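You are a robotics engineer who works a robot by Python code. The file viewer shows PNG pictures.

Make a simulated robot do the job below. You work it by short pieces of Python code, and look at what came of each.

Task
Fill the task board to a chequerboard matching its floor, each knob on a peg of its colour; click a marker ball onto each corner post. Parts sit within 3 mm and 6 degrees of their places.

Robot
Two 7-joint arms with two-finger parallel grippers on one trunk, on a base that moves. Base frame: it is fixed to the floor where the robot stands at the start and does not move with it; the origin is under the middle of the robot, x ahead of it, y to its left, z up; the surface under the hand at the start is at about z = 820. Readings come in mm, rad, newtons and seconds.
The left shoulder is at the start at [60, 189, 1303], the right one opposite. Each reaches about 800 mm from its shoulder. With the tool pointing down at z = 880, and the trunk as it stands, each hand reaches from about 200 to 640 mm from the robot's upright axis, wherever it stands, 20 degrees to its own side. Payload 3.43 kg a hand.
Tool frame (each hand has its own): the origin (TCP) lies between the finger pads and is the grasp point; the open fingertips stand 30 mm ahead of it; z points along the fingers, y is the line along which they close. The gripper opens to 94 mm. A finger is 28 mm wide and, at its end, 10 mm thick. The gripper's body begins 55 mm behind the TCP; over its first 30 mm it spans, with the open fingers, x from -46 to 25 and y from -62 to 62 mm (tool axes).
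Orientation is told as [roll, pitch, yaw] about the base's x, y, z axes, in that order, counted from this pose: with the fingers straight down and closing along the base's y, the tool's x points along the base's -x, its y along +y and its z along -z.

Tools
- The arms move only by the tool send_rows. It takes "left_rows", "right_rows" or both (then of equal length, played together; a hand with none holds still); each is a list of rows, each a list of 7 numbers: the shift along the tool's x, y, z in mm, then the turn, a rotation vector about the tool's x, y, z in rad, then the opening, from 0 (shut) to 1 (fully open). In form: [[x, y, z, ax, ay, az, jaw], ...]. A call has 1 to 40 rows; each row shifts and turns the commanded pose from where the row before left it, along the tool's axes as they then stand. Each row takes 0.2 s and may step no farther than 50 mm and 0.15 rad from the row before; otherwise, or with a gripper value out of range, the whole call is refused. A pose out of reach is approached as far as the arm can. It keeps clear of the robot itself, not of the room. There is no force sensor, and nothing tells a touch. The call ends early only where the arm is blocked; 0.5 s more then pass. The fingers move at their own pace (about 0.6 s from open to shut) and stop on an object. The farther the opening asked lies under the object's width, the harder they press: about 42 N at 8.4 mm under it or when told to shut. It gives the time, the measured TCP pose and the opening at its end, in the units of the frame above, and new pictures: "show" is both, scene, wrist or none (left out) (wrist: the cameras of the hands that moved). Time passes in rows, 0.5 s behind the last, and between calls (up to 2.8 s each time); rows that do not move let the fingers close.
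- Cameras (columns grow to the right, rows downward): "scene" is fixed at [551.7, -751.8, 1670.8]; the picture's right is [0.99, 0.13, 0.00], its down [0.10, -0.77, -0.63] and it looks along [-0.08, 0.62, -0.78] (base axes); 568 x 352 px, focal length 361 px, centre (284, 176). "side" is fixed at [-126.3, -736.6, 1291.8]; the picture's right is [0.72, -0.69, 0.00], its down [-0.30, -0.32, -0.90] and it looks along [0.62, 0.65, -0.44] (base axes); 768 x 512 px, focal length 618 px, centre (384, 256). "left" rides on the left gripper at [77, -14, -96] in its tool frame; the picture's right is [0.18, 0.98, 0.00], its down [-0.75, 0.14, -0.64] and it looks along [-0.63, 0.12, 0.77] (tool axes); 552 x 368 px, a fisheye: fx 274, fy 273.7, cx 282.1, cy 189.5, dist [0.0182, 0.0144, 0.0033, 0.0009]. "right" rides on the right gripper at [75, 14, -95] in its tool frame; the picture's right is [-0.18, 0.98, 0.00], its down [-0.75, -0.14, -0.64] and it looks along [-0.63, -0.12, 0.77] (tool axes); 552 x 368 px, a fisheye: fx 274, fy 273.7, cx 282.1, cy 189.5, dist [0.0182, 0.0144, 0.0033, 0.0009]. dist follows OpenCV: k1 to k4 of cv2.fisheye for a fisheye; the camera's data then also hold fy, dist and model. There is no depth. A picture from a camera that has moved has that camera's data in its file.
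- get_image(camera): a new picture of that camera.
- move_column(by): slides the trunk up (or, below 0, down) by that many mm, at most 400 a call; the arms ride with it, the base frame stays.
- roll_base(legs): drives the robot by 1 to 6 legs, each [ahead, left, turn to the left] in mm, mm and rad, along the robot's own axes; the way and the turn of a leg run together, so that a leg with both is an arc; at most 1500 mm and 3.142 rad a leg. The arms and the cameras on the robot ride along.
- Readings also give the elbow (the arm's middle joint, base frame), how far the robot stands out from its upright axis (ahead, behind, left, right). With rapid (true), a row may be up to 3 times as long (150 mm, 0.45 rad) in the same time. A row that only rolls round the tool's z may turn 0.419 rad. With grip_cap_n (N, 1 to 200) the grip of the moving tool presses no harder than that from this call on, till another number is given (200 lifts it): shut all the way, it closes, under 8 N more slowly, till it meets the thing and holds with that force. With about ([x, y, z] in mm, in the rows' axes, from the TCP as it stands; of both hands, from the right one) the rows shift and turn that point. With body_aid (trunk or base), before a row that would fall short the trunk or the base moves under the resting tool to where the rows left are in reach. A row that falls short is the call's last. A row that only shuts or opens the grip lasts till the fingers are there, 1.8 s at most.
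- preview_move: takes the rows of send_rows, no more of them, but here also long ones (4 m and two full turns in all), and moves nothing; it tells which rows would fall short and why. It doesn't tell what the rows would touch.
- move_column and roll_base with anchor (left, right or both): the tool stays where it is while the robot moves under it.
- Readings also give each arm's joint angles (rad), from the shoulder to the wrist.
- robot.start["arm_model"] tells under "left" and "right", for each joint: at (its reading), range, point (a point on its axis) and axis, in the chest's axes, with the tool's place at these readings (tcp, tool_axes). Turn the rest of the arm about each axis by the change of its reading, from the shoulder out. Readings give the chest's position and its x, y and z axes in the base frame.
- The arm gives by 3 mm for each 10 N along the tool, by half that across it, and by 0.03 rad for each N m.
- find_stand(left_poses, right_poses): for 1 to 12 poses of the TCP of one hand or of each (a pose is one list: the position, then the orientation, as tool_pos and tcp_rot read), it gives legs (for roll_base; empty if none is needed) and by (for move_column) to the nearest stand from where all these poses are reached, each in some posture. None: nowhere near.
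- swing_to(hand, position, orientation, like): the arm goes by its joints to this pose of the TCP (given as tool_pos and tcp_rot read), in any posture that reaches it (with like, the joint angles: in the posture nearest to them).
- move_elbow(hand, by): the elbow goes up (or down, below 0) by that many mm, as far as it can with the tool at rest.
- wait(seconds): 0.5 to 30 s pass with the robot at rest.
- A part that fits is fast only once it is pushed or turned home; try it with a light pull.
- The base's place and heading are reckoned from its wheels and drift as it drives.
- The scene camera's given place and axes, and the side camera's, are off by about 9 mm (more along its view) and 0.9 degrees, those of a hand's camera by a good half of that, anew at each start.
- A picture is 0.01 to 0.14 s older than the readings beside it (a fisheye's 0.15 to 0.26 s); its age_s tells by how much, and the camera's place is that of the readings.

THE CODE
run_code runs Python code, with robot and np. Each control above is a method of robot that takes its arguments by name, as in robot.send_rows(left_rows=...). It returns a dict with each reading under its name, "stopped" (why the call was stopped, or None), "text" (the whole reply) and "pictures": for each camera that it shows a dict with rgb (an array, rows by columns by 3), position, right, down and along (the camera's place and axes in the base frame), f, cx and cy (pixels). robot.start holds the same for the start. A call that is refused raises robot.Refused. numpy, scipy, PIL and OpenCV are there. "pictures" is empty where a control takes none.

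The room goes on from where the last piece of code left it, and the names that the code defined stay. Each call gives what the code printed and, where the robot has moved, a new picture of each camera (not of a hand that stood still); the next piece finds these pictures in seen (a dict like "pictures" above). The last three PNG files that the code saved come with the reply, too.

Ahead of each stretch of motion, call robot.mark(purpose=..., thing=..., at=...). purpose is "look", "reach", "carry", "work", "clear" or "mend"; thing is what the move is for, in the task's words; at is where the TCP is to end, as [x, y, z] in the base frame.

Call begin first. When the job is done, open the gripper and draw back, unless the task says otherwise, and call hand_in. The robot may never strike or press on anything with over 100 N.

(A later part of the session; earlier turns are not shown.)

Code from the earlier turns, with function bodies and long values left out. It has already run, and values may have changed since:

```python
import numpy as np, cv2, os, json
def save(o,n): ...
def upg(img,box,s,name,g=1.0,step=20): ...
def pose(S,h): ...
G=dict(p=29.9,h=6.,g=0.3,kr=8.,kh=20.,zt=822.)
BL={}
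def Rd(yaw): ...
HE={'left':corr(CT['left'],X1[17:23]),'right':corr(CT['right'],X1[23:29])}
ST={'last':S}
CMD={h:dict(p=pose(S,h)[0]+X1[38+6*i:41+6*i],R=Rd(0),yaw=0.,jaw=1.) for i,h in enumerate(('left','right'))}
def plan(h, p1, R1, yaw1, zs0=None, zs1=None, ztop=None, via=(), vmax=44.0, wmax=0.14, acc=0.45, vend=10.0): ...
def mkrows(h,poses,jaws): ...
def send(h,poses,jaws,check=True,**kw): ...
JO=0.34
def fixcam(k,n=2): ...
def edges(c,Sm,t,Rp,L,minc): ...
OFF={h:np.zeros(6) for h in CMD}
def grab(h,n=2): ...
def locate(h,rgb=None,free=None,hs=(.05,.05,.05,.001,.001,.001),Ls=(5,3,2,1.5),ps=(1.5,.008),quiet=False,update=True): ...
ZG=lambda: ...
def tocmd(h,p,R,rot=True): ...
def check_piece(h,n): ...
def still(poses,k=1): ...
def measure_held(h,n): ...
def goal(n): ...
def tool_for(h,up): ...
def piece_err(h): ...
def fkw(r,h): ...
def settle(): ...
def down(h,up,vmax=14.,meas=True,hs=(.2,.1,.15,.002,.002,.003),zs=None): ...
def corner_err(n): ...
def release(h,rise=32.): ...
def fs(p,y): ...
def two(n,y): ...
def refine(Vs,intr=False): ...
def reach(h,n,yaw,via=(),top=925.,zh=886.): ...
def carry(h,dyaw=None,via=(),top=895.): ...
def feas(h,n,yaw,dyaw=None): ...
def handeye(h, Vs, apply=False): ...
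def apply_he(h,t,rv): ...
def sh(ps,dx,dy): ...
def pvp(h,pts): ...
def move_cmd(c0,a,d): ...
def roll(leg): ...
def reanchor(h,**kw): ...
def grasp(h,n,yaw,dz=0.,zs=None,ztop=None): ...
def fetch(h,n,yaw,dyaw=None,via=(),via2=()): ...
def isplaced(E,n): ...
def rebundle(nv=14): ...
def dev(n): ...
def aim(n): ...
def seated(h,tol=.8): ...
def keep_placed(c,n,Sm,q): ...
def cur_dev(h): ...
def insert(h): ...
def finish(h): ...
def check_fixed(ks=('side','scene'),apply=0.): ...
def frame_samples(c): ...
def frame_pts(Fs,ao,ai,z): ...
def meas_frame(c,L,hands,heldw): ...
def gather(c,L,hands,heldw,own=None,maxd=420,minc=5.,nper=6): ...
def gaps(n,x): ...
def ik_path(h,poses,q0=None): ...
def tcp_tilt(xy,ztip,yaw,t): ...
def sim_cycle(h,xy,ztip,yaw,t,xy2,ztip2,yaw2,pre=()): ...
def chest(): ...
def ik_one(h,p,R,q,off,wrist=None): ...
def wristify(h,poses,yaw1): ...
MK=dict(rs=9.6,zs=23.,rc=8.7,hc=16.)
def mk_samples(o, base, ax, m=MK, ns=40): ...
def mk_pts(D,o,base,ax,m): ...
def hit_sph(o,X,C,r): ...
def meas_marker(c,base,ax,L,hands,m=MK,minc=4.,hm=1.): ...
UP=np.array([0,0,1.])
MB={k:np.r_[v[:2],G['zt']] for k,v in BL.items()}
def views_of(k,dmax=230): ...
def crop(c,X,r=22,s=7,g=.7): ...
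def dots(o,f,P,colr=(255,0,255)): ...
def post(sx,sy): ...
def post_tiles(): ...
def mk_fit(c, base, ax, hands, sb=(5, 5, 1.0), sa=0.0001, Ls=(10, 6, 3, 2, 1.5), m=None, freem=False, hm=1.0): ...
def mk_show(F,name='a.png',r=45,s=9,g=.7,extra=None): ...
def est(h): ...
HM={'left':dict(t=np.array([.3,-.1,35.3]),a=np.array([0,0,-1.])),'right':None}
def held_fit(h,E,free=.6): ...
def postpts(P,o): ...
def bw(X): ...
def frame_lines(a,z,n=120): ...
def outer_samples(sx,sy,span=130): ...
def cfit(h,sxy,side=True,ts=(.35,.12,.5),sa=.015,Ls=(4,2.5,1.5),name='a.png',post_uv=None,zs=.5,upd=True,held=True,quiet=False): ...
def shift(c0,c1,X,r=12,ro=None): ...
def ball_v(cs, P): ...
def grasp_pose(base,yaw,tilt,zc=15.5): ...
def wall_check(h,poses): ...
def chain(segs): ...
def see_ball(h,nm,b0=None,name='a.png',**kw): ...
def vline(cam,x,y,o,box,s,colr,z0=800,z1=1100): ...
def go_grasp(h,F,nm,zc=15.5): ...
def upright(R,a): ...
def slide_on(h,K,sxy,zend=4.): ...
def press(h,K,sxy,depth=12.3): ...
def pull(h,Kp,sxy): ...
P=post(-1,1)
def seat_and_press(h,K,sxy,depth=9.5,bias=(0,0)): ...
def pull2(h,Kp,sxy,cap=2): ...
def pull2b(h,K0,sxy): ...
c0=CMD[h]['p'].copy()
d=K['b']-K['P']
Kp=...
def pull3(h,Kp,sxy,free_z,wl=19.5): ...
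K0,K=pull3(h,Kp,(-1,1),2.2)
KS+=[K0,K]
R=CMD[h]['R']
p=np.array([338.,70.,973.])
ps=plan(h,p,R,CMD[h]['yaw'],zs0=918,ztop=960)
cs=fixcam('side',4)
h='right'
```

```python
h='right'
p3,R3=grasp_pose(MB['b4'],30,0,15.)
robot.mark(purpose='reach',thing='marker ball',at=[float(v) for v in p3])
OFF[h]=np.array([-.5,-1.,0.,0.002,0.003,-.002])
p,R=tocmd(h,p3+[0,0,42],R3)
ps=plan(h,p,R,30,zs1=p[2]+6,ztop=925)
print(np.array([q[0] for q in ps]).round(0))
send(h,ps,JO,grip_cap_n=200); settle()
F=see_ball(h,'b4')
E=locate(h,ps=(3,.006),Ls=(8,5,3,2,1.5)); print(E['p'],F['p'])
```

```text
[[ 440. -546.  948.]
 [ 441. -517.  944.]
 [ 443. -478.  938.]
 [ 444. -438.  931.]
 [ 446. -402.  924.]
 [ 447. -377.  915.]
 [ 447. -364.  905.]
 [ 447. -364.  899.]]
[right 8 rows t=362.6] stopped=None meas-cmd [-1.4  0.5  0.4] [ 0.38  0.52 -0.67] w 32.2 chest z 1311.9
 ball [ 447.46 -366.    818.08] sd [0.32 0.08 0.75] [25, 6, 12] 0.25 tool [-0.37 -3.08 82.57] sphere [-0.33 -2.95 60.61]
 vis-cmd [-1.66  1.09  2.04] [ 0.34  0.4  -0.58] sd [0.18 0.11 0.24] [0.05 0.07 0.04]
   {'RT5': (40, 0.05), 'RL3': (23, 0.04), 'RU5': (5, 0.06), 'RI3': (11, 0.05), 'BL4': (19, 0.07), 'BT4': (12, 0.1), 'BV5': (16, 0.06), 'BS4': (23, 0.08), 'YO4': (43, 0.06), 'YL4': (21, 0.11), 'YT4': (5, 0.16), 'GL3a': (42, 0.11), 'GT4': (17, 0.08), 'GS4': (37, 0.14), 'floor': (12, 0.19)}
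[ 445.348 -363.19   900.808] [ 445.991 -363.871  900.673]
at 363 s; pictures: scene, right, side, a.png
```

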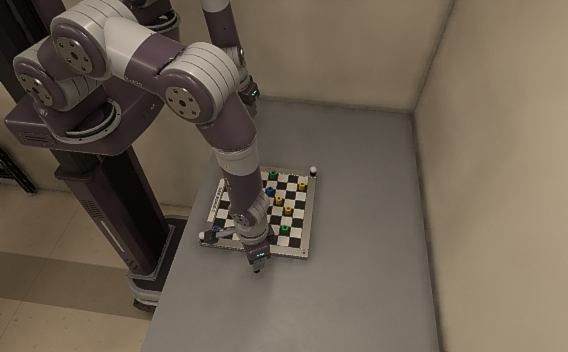

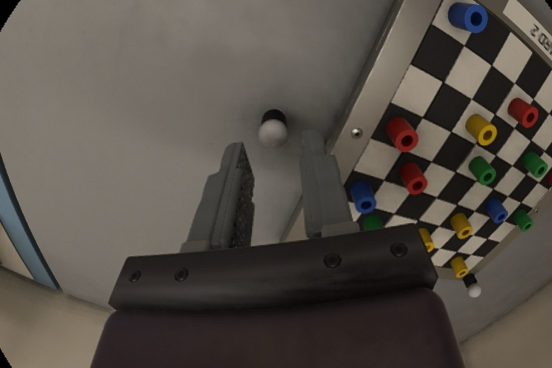

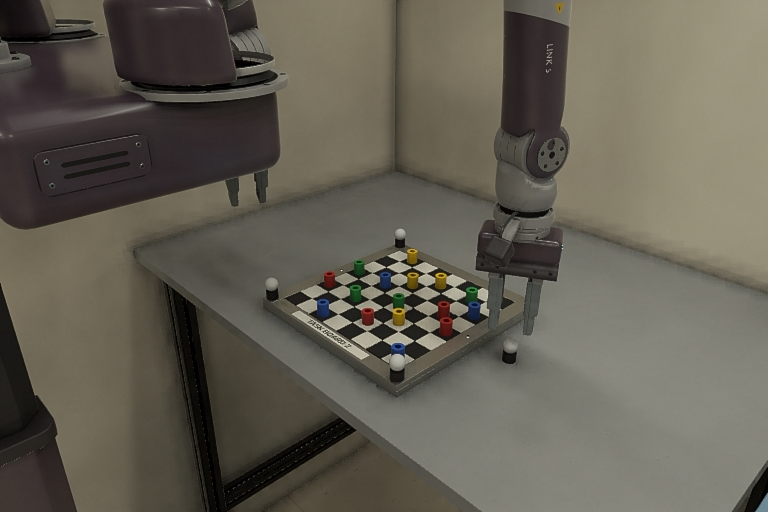

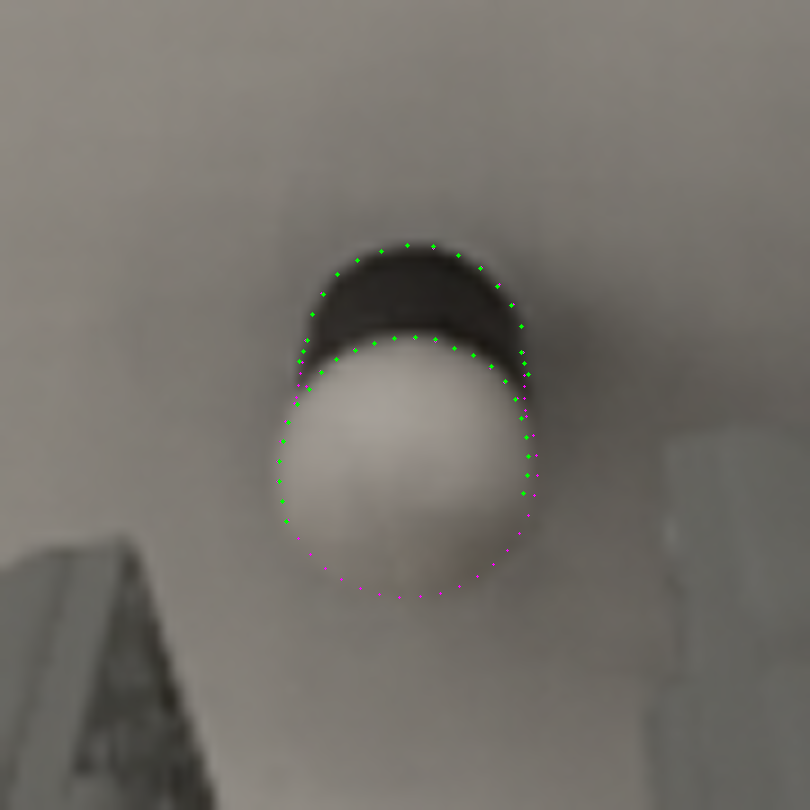

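```python
h='right'
def see_ball_r(b0):
    E=locate(h,ps=(2,.006),Ls=(5,3,2,1.5),quiet=True); p,R=E['p'],E['R']; w=ST['last'][h+'_grip_width']
    F=mk_fit(E['cam'],np.r_[b0[:2],G['zt']],UP,[(p,R,w)],sb=(5,5,.15),Ls=(5,3,2,1.5)); F['p']=p; F['R']=R; F['t']=(F['b']-p)@R; F['at']=UP@R
    print(' ball',F['b'].round(2),F['n'],np.abs(F['r']).mean().round(2),'tool',F['t'].round(2),'p',p.round(2),E['sd'][:3].round(2)); return F
F=see_ball_r(MB['b4'])
p,R=tocmd(h,F['b']+[0,0,36.5],Rd(30))
send(h,plan(h,p,R,30,via=[np.r_[p[:2],885]],ztop=CMD[h]['p'][2]),JO); settle()
F1=see_ball_r(F['b']); o=mk_show(F1,None)
if abs(F1['t'][0])<3 and abs(F1['t'][1])<2 and 34<F1['t'][2]<39.5:
    send(h,[(CMD[h]['p'],CMD[h]['R'])],0.); settle()
    w=ST['last'][h+'_grip_width']; c=dict(HE[h]); c['rgb']=grab(h,3); t0=F1['t'].copy(); t0[1]=0
    F2=mk_fit(c,t0,F1['at'],[(np.zeros(3),np.eye(3),w)],sb=(.6,.3,.2),sa=.02,Ls=(3,2,1.5))
    print(' held',F2['b'].round(2),F2['a'].round(3),'was',F1['t'].round(2),F1['at'].round(3),F2['n'],'w',w)
    HM[h]=dict(t=F2['b'],a=F2['a'],t0=F1['t'],a0=F1['at']); BL.pop('b4',None); o=np.hstack([o,mk_show(F2,None)])
save(o,'a.png')
```

```text
ball [ 446.19 -365.49  819.74] [25, 6, 12] 0.3 tool [ 0.26 -2.85 81.04] p [ 445.34 -363.19  900.8 ] [0.18 0.11 0.24]
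[right 4 rows t=365.0] stopped=None meas-cmd [-2.7 -1.4 -1.4] [ 0.19 -0.02 -0.62] w 32.2 chest z 1311.0
 ball [ 446.   -365.6   819.75] [23, 6, 12] 0.25 tool [-1.75  2.02 34.03] p [ 445.33 -368.1   853.79] [0.16 0.18 0.27]
at 366 s; pictures: scene, right, side, a.png
```

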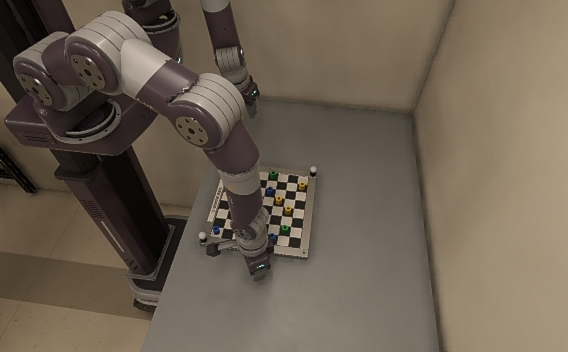

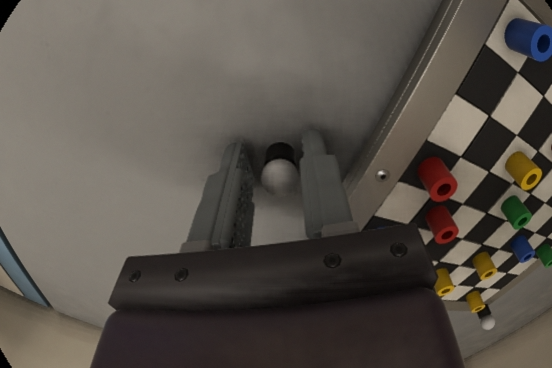

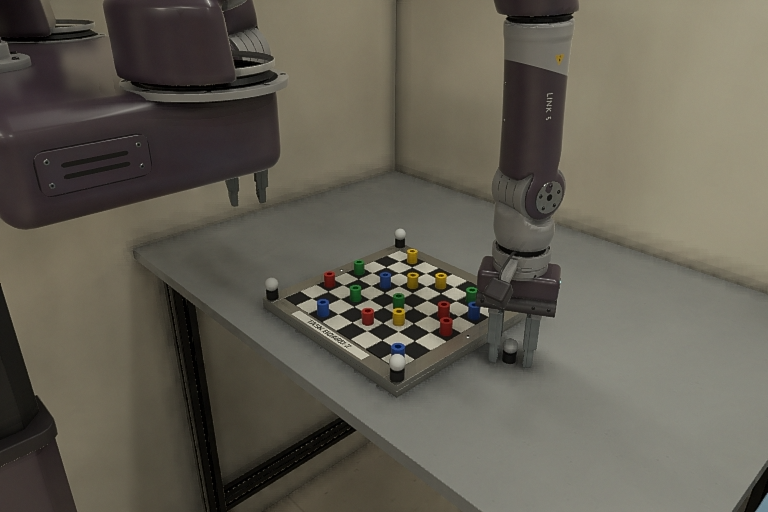

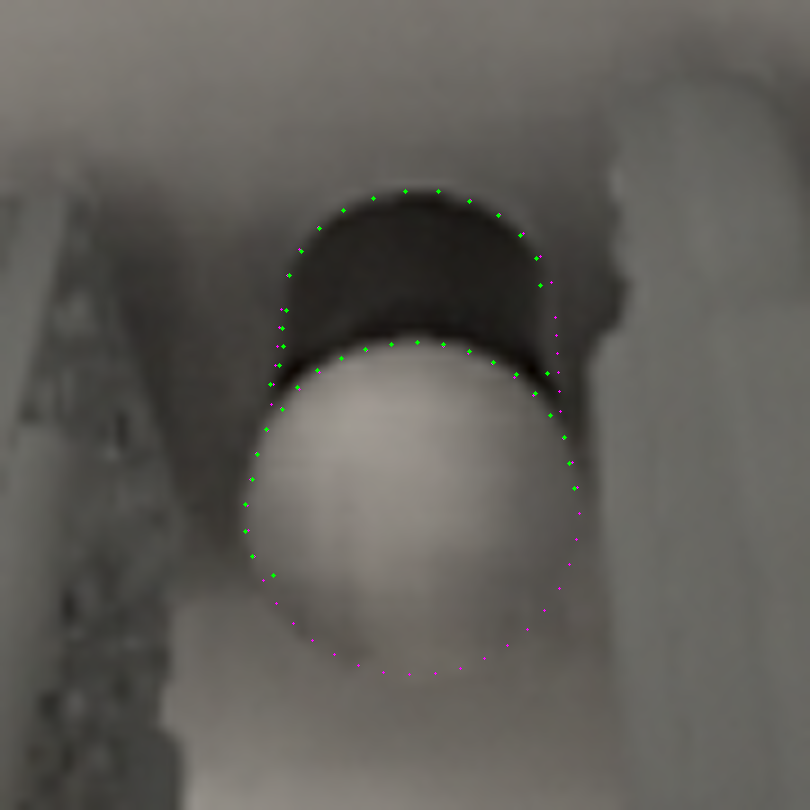

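```python
h='right'
p1=CMD[h]['p']+F1['R']@(F1['t']-[0,0,35.5])*.85
send(h,[(p1,CMD[h]['R'])]*2,[JO,.28]); settle()
F1=see_ball_r(F1['b']); o=mk_show(F1,None)
if abs(F1['t'][0])<3 and abs(F1['t'][1])<1.6 and 33.5<F1['t'][2]<39.5:
    send(h,[(CMD[h]['p'],CMD[h]['R'])],0.); settle()
    w=ST['last'][h+'_grip_width']; c=dict(HE[h]); c['rgb']=grab(h,3); t0=F1['t'].copy(); t0[1]=0
    F2=mk_fit(c,t0,F1['at'],[(np.zeros(3),np.eye(3),w)],sb=(.6,.3,.2),sa=.02,Ls=(3,2,1.5))
    print(' held',F2['b'].round(2),F2['a'].round(3),'was',F1['t'].round(2),F1['at'].round(3),F2['n'],'w',w)
    HM[h]=dict(t=F2['b'],a=F2['a'],t0=F1['t'],a0=F1['at']); BL.pop('b4',None); o=np.hstack([o,mk_show(F2,None)])
save(o,'a.png')
```

```text
[right 2 rows t=366.2] stopped=None meas-cmd [-1.5 -0.7 -1.7] [ 0.23  0.14 -0.62] w 26.2 chest z 1311.0
 ball [ 446.01 -365.5   819.75] [19, 6, 12] 0.26 tool [ 0.12  0.48 35.08] p [ 446.21 -365.74  854.84] [0.15 0.16 0.26]
[right 1 rows t=367.3] stopped=None meas-cmd [-2.  -2.4 -2.2] [ 0.23  0.14 -0.62] w 17.7 chest z 1311.0
 held [-0.11  0.01 35.06] [ 0.002  0.005 -1.   ] was [ 0.12  0.48 35.08] [-0.002 -0.005 -1.   ] [11, 0, 8] w 17.5
at 368 s; pictures: scene, right, side, a.png
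```

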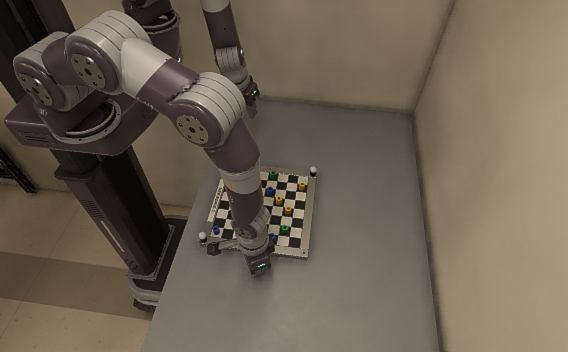

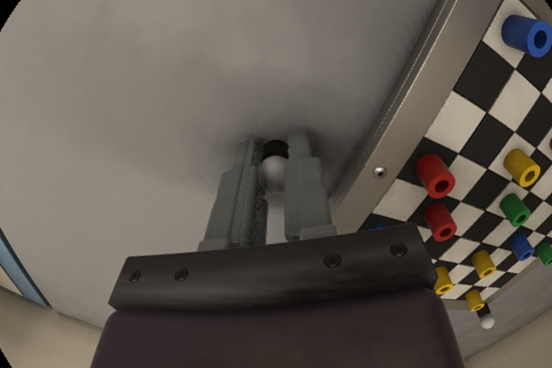

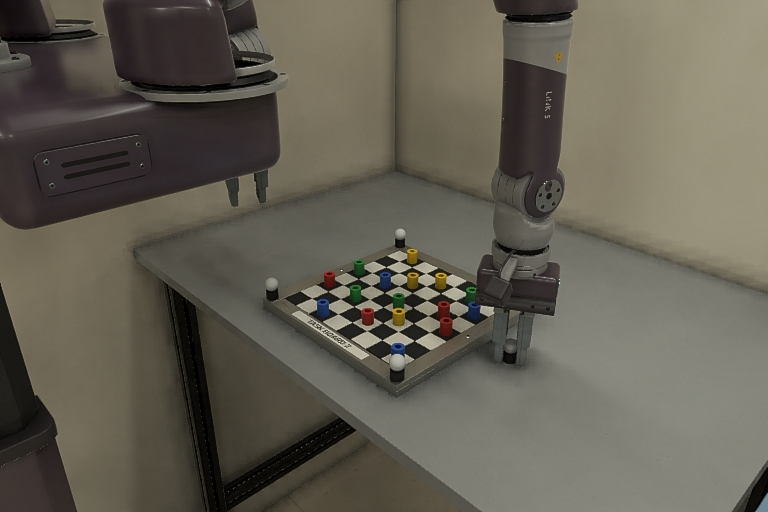

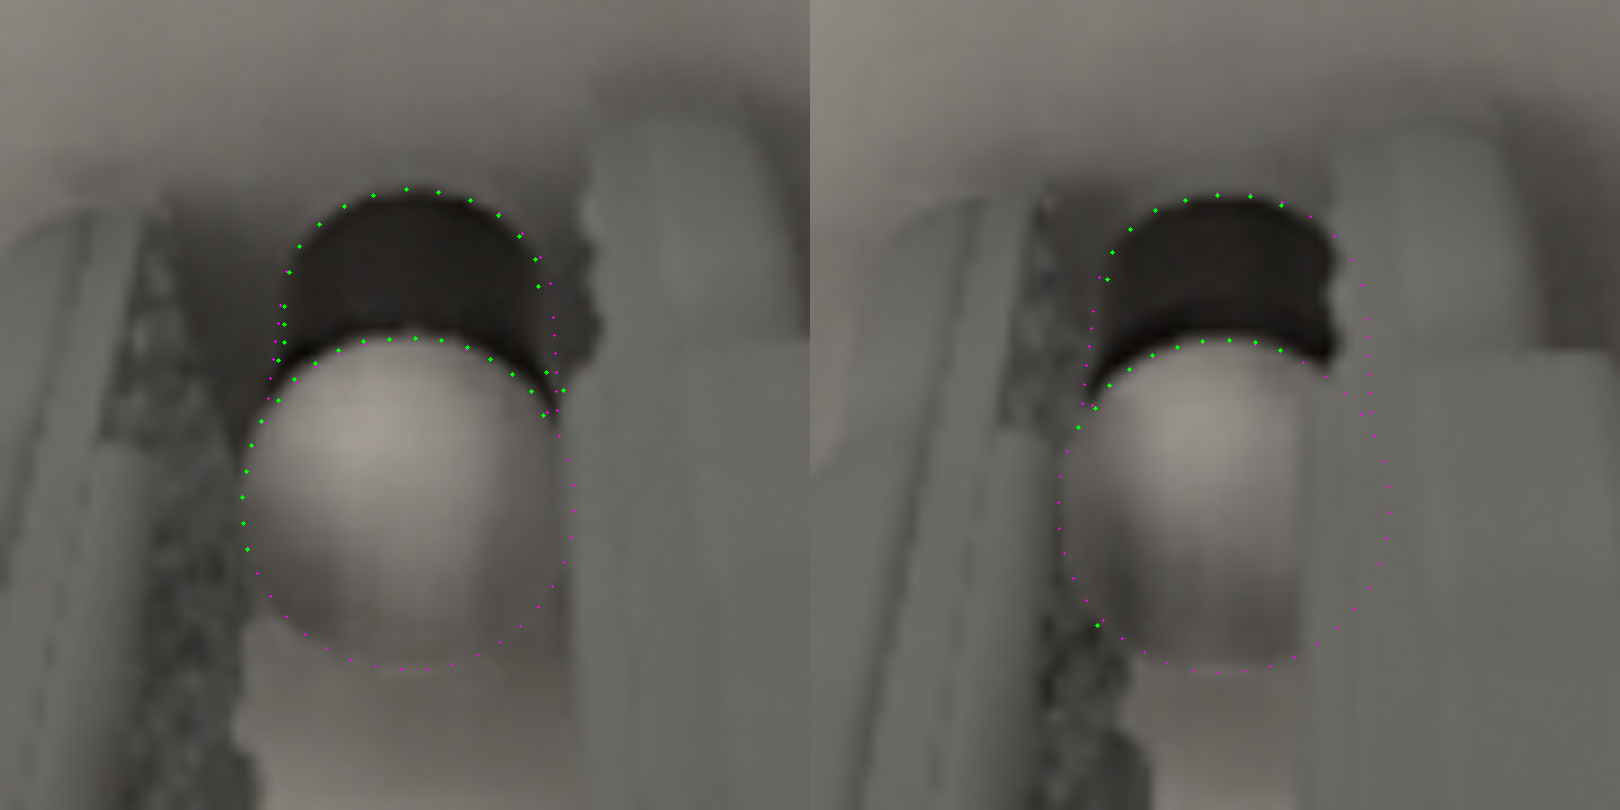

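```python
h='right'; P=post(1,-1); print(P)
H=HM[h]; H['a']=np.array([0,.002,-1.])
Rg=Rd(31)
robot.mark(purpose='carry',thing='marker ball to the corner post',at=[float(v) for v in P-Rg@H['t']])
OFF[h][:3]=[-1.5,-.3,.5]
p,R=tocmd(h,P+[0,0,21.]-Rg@H['t'],Rg)
ps=plan(h,p,R,31,zs0=872,zs1=p[2]+4,ztop=908)
print(np.array([q[0] for q in ps]).round(0))
send(h,ps,0.); settle()
K=cfit(h,(1,-1),ts=(.25,.12,.3),sa=.01,Ls=(7,4,2.5,1.5)); KS=[K]
```

```text
[ 560.46  -310.483  836.821]
[[ 448. -364.  868.]
 [ 457. -360.  894.]
 [ 490. -344.  907.]
 [ 523. -329.  908.]
 [ 547. -317.  905.]
 [ 561. -311.  899.]
 [ 562. -310.  892.]]
[right 7 rows t=369.6] stopped=None meas-cmd [-1.5 -4.3  0.4] [ 0.35 -0.04 -0.61] w 17.5 chest z 1311.1
 base-post [-0.62 -2.51 21.95] sd [0.16 0.13 0.25] lean [-0.77  0.23] | t [-0.1  -0.02 35.01] a [ 0.005  0.01  -1.   ]
  tool [ 559.6  -313.12  893.78] vs readings [-0.79  1.45 -0.29] [-0.03 -0.07 -0.09] vs cmd [-2.27 -2.87  1.4 ] nuis [ 0.07  0.07  0.08 -0.05  0.06]
   {'RI3': (12, 0.12), 'BV5': (37, 0.13), 'YL4': (42, 0.19), 'YT4': (31, 0.3), 'YP5': (42, 0.24), 'GT4': (10, 0.23), 'GS4': (24, 0.31), 'GL3b': (17, 0.24), 'floor': (22, 0.35), 'outer': (21, 0.08), 'held': (18, 0.22), 'side': (36, 0.48)}
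at 370 s; pictures: scene, right, side, a.png
```

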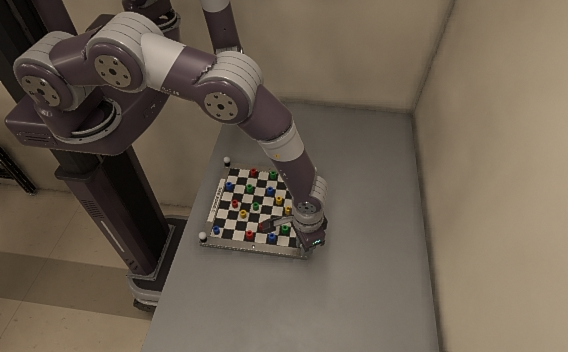

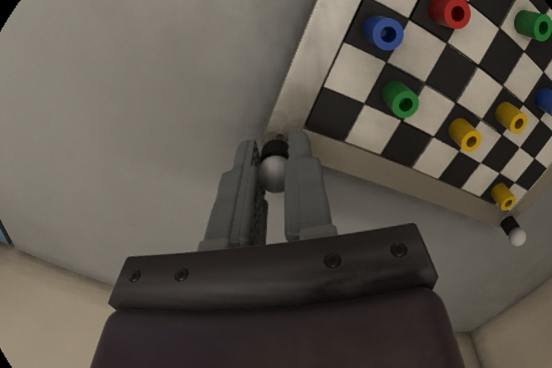

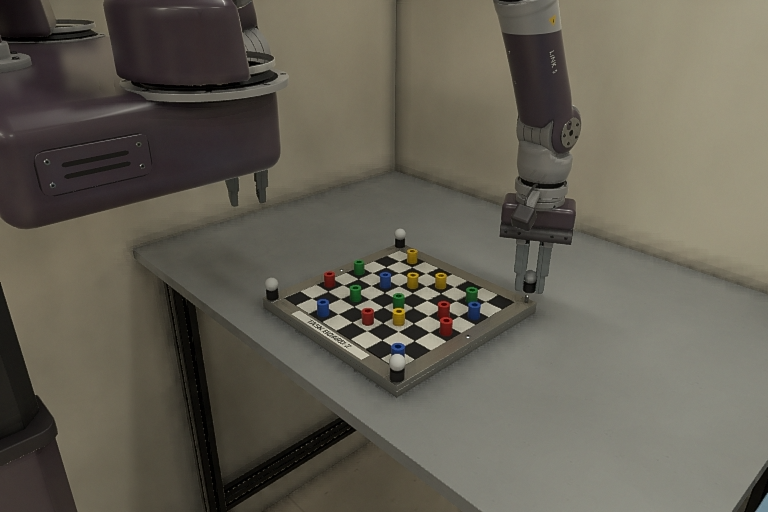

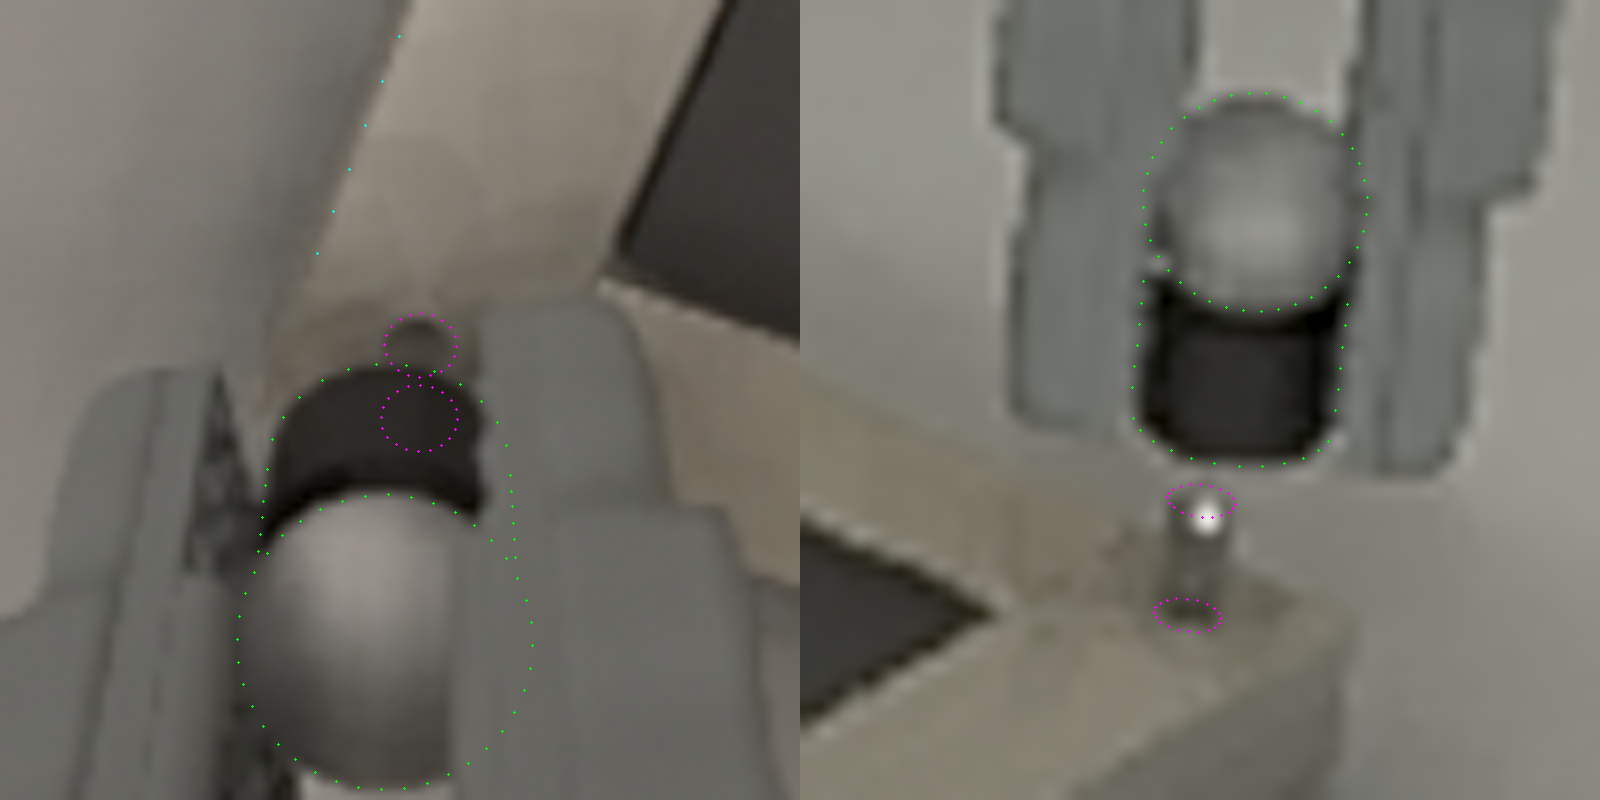

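```python
h='right'
HM[h]['t']=K['t']; HM[h]['a']=K['a']
c0=CMD[h]['p'].copy(); R=CMD[h]['R']; d=K['P']+[0,0,15.]-K['b']
send(h,[(c0+d*s,R) for s in(.55,1.)],0.); settle()
K=cfit(h,(1,-1),ts=(.25,.12,.3),sa=.01,name='c.png'); KS.append(K)
d=K['b']-K['P']
if d[2]>13 and np.hypot(*d[:2])<1.6:
    K=seat_and_press(h,K,(1,-1),10.5); KS.append(K); Kp=K
```

```text
[right 2 rows t=370.9] stopped=None meas-cmd [-1.3 -1.7  0.5] [ 0.35 -0.04 -0.61] w 17.5 chest z 1311.0
 base-post [ 0.18  0.26 15.34] sd [0.16 0.13 0.25] lean [-0.82  0.16] | t [-0.05 -0.02 34.9 ] a [ 0.006  0.01  -1.   ]
  tool [ 560.43 -310.32  887.06] vs readings [-0.76 -0.75 -0.11] [-0.04 -0.08 -0.09] vs cmd [-2.06 -2.59  1.63] nuis [ 0.1   0.06  0.06 -0.11  0.06]
   {'RI3': (12, 0.17), 'BV5': (37, 0.13), 'YL4': (42, 0.21), 'YT4': (31, 0.31), 'YP5': (42, 0.19), 'GT4': (8, 0.28), 'GS4': (27, 0.16), 'GL3b': (17, 0.27), 'floor': (21, 0.38), 'outer': (20, 0.12), 'held': (17, 0.2), 'side': (34, 0.59)}
[right 9 rows t=373.4] stopped=None meas-cmd [-1.8 -2.  10.9] [ 0.19 -0.21 -0.72] w 17.7 chest z 1311.3
 base-post [ 0.13 -0.27  0.94] sd [0.22 0.15 0.34] lean [-0.63  0.27] | t [ 0.07  0.09 34.62] a [ 0.001  0.006 -1.   ]
  tool [ 560.45 -310.78  872.39] vs readings [-0.24 -0.71  0.31] [-0.07 -0.09 -0.04] vs cmd [-1.88 -2.8  12.29] nuis [ 0.13  0.04  0.07 -0.09 -0.07]
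   {'RI3': (11, 0.16), 'BV5': (36, 0.14), 'YL4': (35, 0.19), 'YT4': (31, 0.34), 'YP5': (39, 0.2), 'GS4': (15, 0.23), 'GL3b': (17, 0.31), 'floor': (19, 0.28), 'outer': (19, 0.11), 'held': (17, 0.29), 'side': (35, 0.44)}
BALL (np.float64(1.31), np.float64(0.27)) give [ 0.18 -0.22 10.66]
at 374 s; pictures: scene, right, left, side, c.png, a.png
```

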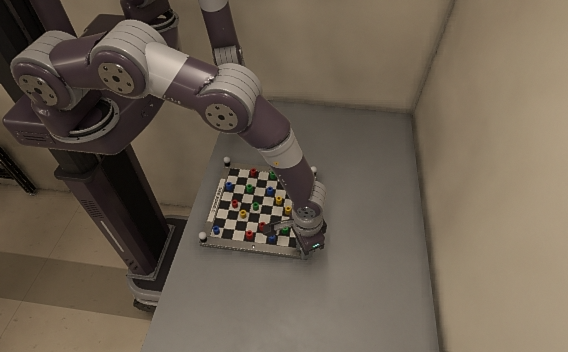

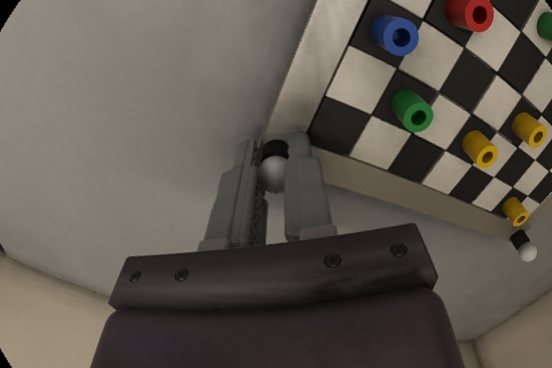

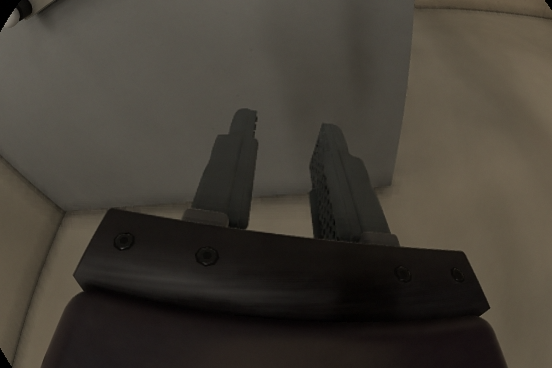

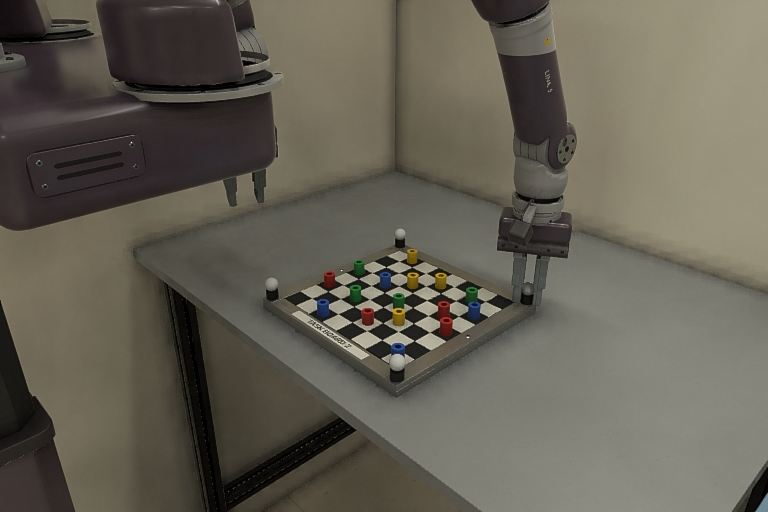

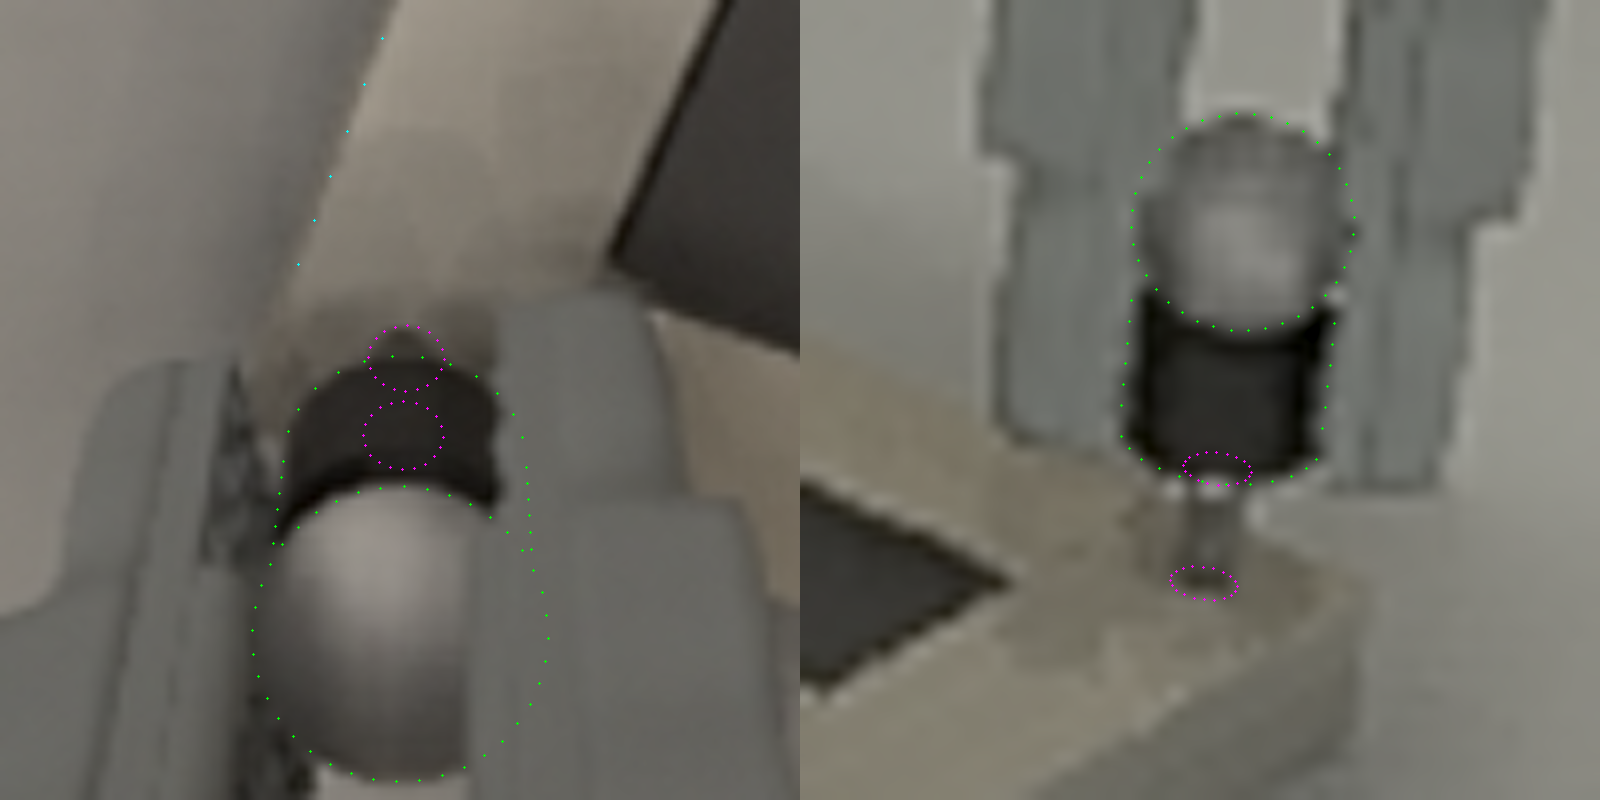

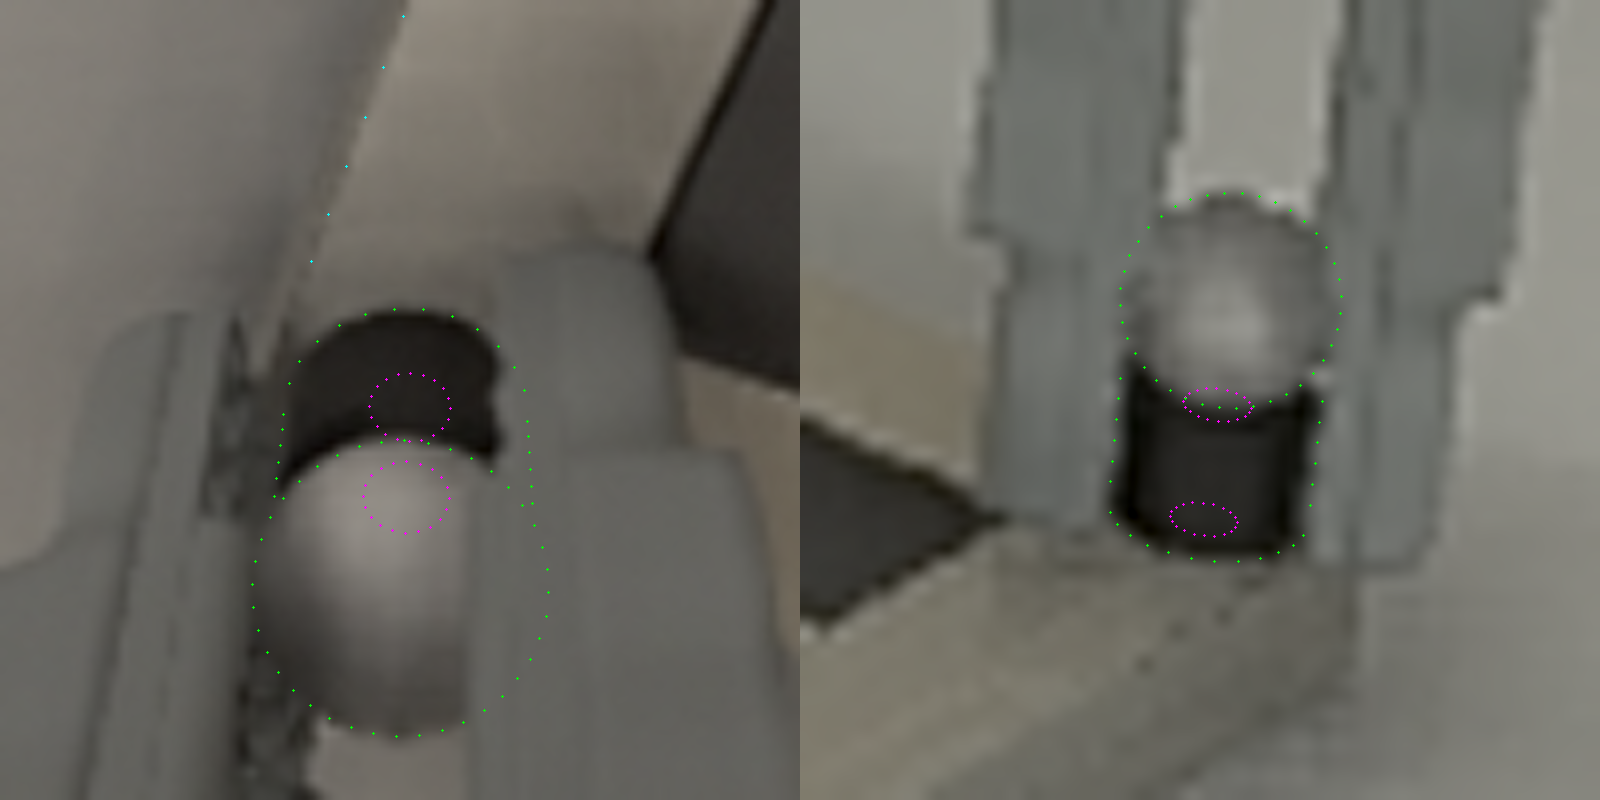

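```python
h='right'
R=CMD[h]['R']
send(h,[(Kp['seat']+Kp['g']*s,R) for s in(12.,12.7)],0.); settle()
K=cfit(h,(1,-1),ts=(.4,.15,1.5),sa=.02,zs=1.,upd=False,Ls=(6,4,2.5,1.5),name=None); print('BALL',ball_v(K['cs'],P))
for k in('seat','g','free'): K[k]=Kp[k]
Kp=K; KS.append(K)
K0,K=pull3(h,Kp,(1,-1),1.8); KS+=[K0,K]
```

```text
[right 2 rows t=374.5] stopped=None meas-cmd [-1.4 -2.8 12.3] [ 0.18 -0.42 -0.55] w 17.6 chest z 1311.1
 base-post [ 0.31 -0.25  0.72] sd [0.22 0.15 0.34] lean [-0.76  0.42] | t [ 0.19  0.08 33.98] a [-0.     0.009 -1.   ]
  tool [ 560.68 -310.72  871.52] vs readings [-0.52  0.16  0.14] [-0.09 -0.01 -0.15] vs cmd [-1.66 -2.74 13.63] nuis [ 0.11  0.    0.12 -0.14 -0.11]
   {'RI3': (11, 0.12), 'BV5': (36, 0.13), 'YL4': (34, 0.18), 'YT4': (31, 0.3), 'YP5': (39, 0.25), 'GS4': (14, 0.36), 'GL3b': (17, 0.18), 'floor': (19, 0.53), 'outer': (19, 0.11), 'held': (18, 0.39), 'side': (36, 0.37)}
BALL (np.float64(1.28), np.float64(0.35))
[right 4 rows t=376.3] stopped=None meas-cmd [-0.6 -3.3  0.9] [ 0.32  0.34 -0.55] w 23.6 chest z 1310.6
[right 1 rows t=376.9] stopped=None meas-cmd [-0.9 -2.8  0.4] [ 0.42  0.4  -0.55] w 20.1 chest z 1310.7
 base-post [ 0.07 -0.18  0.78] sd [0.23 0.15 0.35] lean [-0.41  0.31] | t [ 0.63  0.27 32.86] a [ 0.006  0.012 -1.   ]
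  tool [ 561.34 -310.62  870.47] vs readings [ 0.75 -0.95 -0.81] [-0.16 -0.06 -0.17] vs cmd [-0.98 -2.63  1.75] nuis [ 0.13  0.07  0.03 -0.14 -0.04]
   {'RI3': (11, 0.2), 'BV5': (37, 0.16), 'YL4': (35, 0.18), 'YT4': (31, 0.34), 'YP5': (39, 0.27), 'GS4': (14, 0.21), 'GL3b': (17, 0.24), 'floor': (19, 0.41), 'outer': (20, 0.18), 'held': (26, 0.35), 'side': (35, 0.53)}
BALL before (np.float64(1.29), np.float64(0.41)) w 20.1
[right 4 rows t=378.5] stopped=None meas-cmd [ 0.1 -0.8 -1.7] [ 0.42  0.4  -0.55] w 20.2 chest z 1310.6
 base-post [-0.07 -0.04  0.91] sd [0.24 0.15 0.36] lean [ 0.02 -0.15] | t [ 2.58  0.2  36.09] a [ 0.003  0.001 -1.   ]
  tool [ 562.83 -309.42  873.82] vs readings [ 0.14 -0.64  0.24] [-0.16 -0.08 -0.13] vs cmd [ 0.51 -1.43 -0.2 ] nuis [ 0.16  0.09  0.11 -0.09 -0.07]
   {'RI3': (12, 0.2), 'BV5': (37, 0.16), 'YL4': (37, 0.18), 'YT4': (31, 0.33), 'YP5': (42, 0.22), 'GS4': (17, 0.24), 'GL3b': (18, 0.24), 'floor': (20, 0.29), 'outer': (20, 0.14), 'held': (26, 0.4), 'side': (36, 0.47)}
BALL after (np.float64(1.31), np.float64(0.27)) hand rose 3.35 ball rose 0.13 slide in pads 3.21 w 19.7
at 379 s; pictures: scene, left, side, a.png, b.png
```

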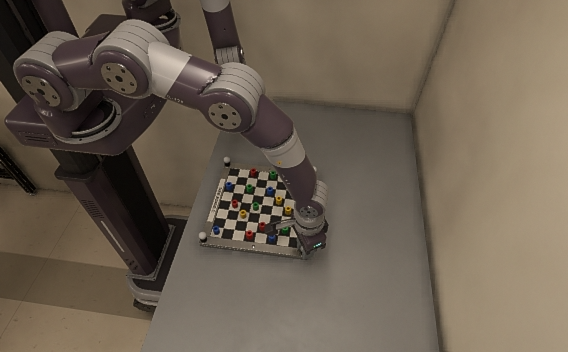

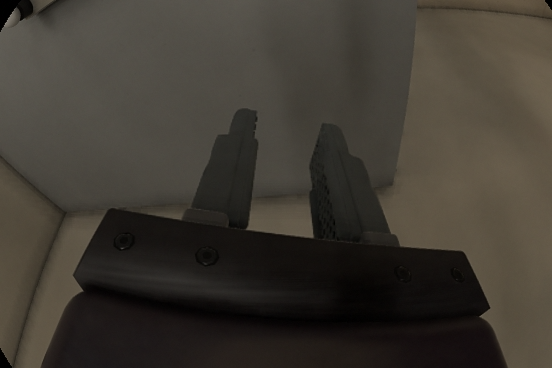

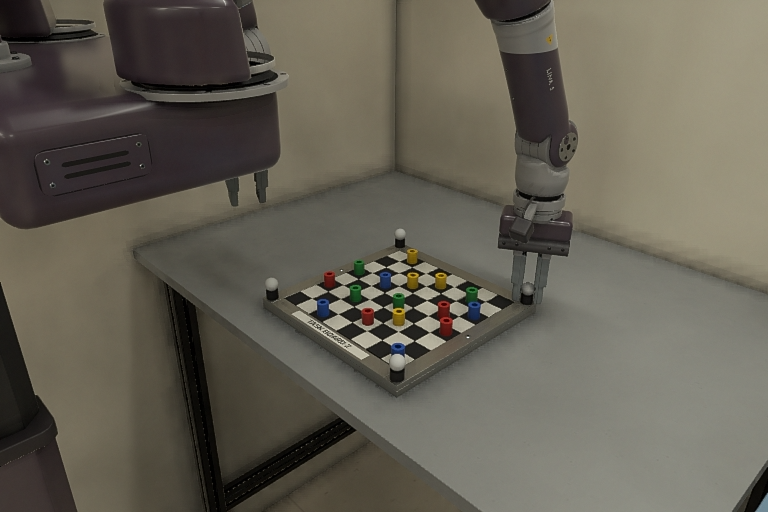

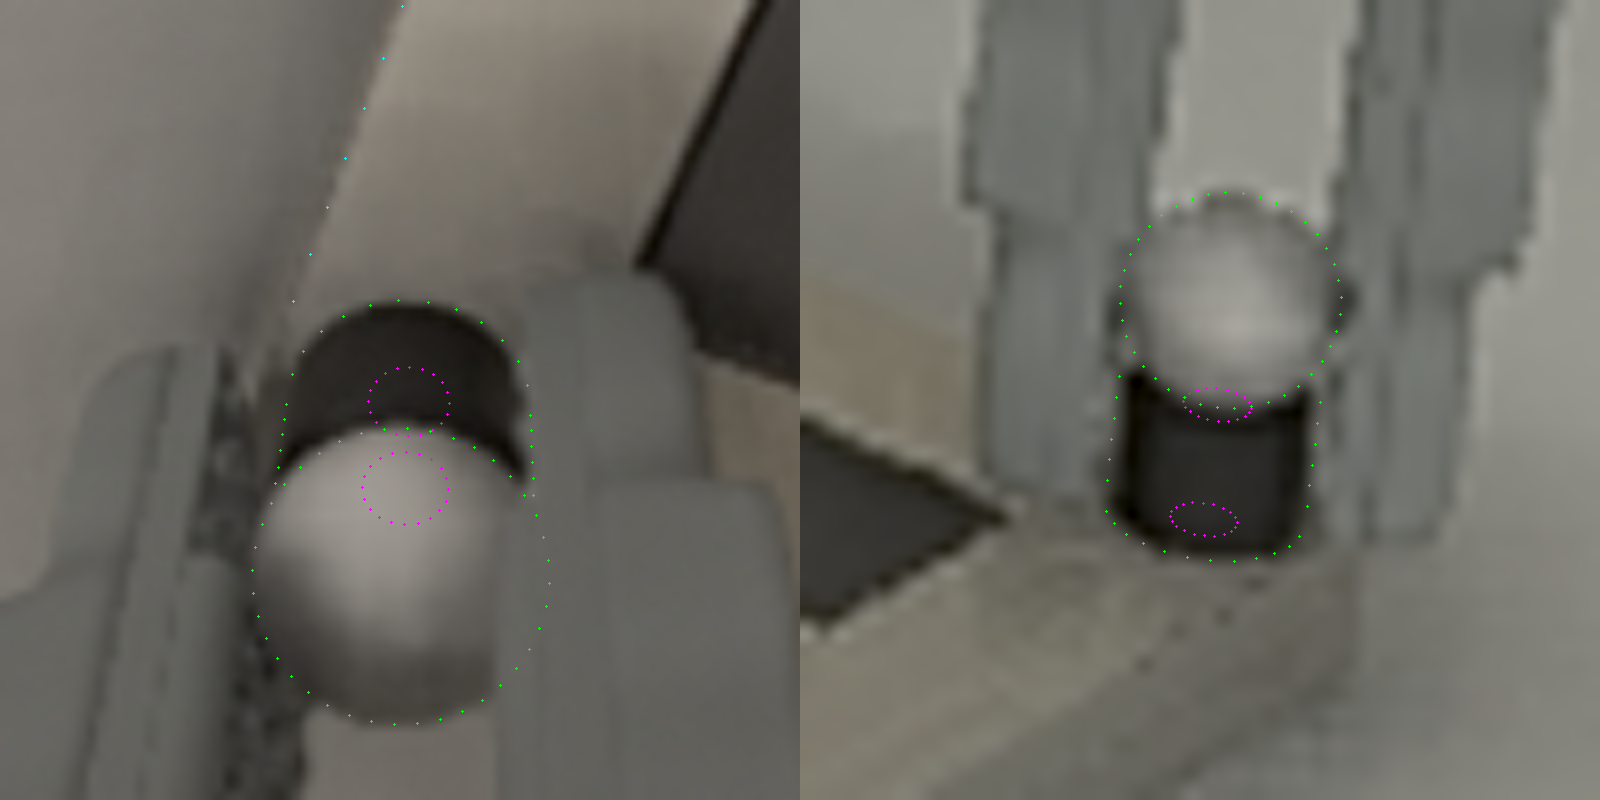

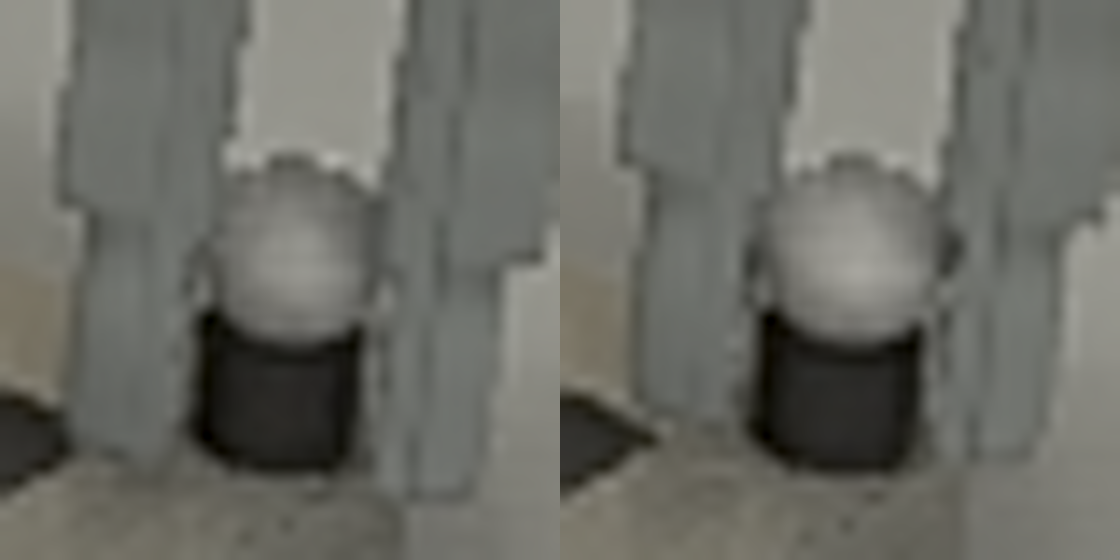

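```python
h='right'
BL['b4']=P+[0,0,22.5]
robot.mark(purpose='clear',thing='marker ball on the corner post',at=[450.,-470.,985.])
R=CMD[h]['R']; p=np.array([451.,-469.,984.])
ps=plan(h,p,R,CMD[h]['yaw'],zs0=916,ztop=965)
print(robot.preview_move(right_rows=mkrows(h,ps,JO))['text'])
send(h,[(CMD[h]['p'],R)],JO); assert ST['last'][h+'_grip_width']>28
HM[h]=None
send(h,ps,list(np.linspace(JO,.34,3))+list(np.linspace(.34,.8,len(ps)-3))); settle()
cs=fixcam('side',6); cc=fixcam('scene',6)
print('balls',[ball_v(cs,post(*s)) for s in((-1,-1),(1,1),(-1,1),(1,-1))])
upg(cs['rgb'],(250,215,550,405),5,'a.png',.8); upg(cc['rgb'],(185,145,330,270),8,'b.png',.8)
oo=[]
for s in((-1,-1),(1,1),(-1,1),(1,-1)):
    o,f=crop(cs,post(*s)+[0,0,15],18,11,.7); dots(o,f,mk_pts(mk_samples(0,0,0),cs['position'],post(*s),UP,MK)[0],(0,255,0)); oo.append(o)
save(np.hstack(oo),'c.png')
```

```text
every row is in reach
[right 1 rows t=379.6] stopped=None meas-cmd [ 0.2 -1.1 -1.5] [ 0.42  0.4  -0.55] w 31.7 chest z 1310.7
[right 9 rows t=381.9] stopped=None meas-cmd [ 0.3 -3.9 -1.1] [ 0.36  0.16 -0.38] w 74.9 chest z 1311.2
balls [(np.float64(0.79), np.float64(-0.03)), (np.float64(1.45), np.float64(-0.32)), (np.float64(1.17), np.float64(-0.24)), (np.float64(1.35), np.float64(0.28))]
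at 382 s; pictures: scene, right, side, a.png, b.png, c.png
```

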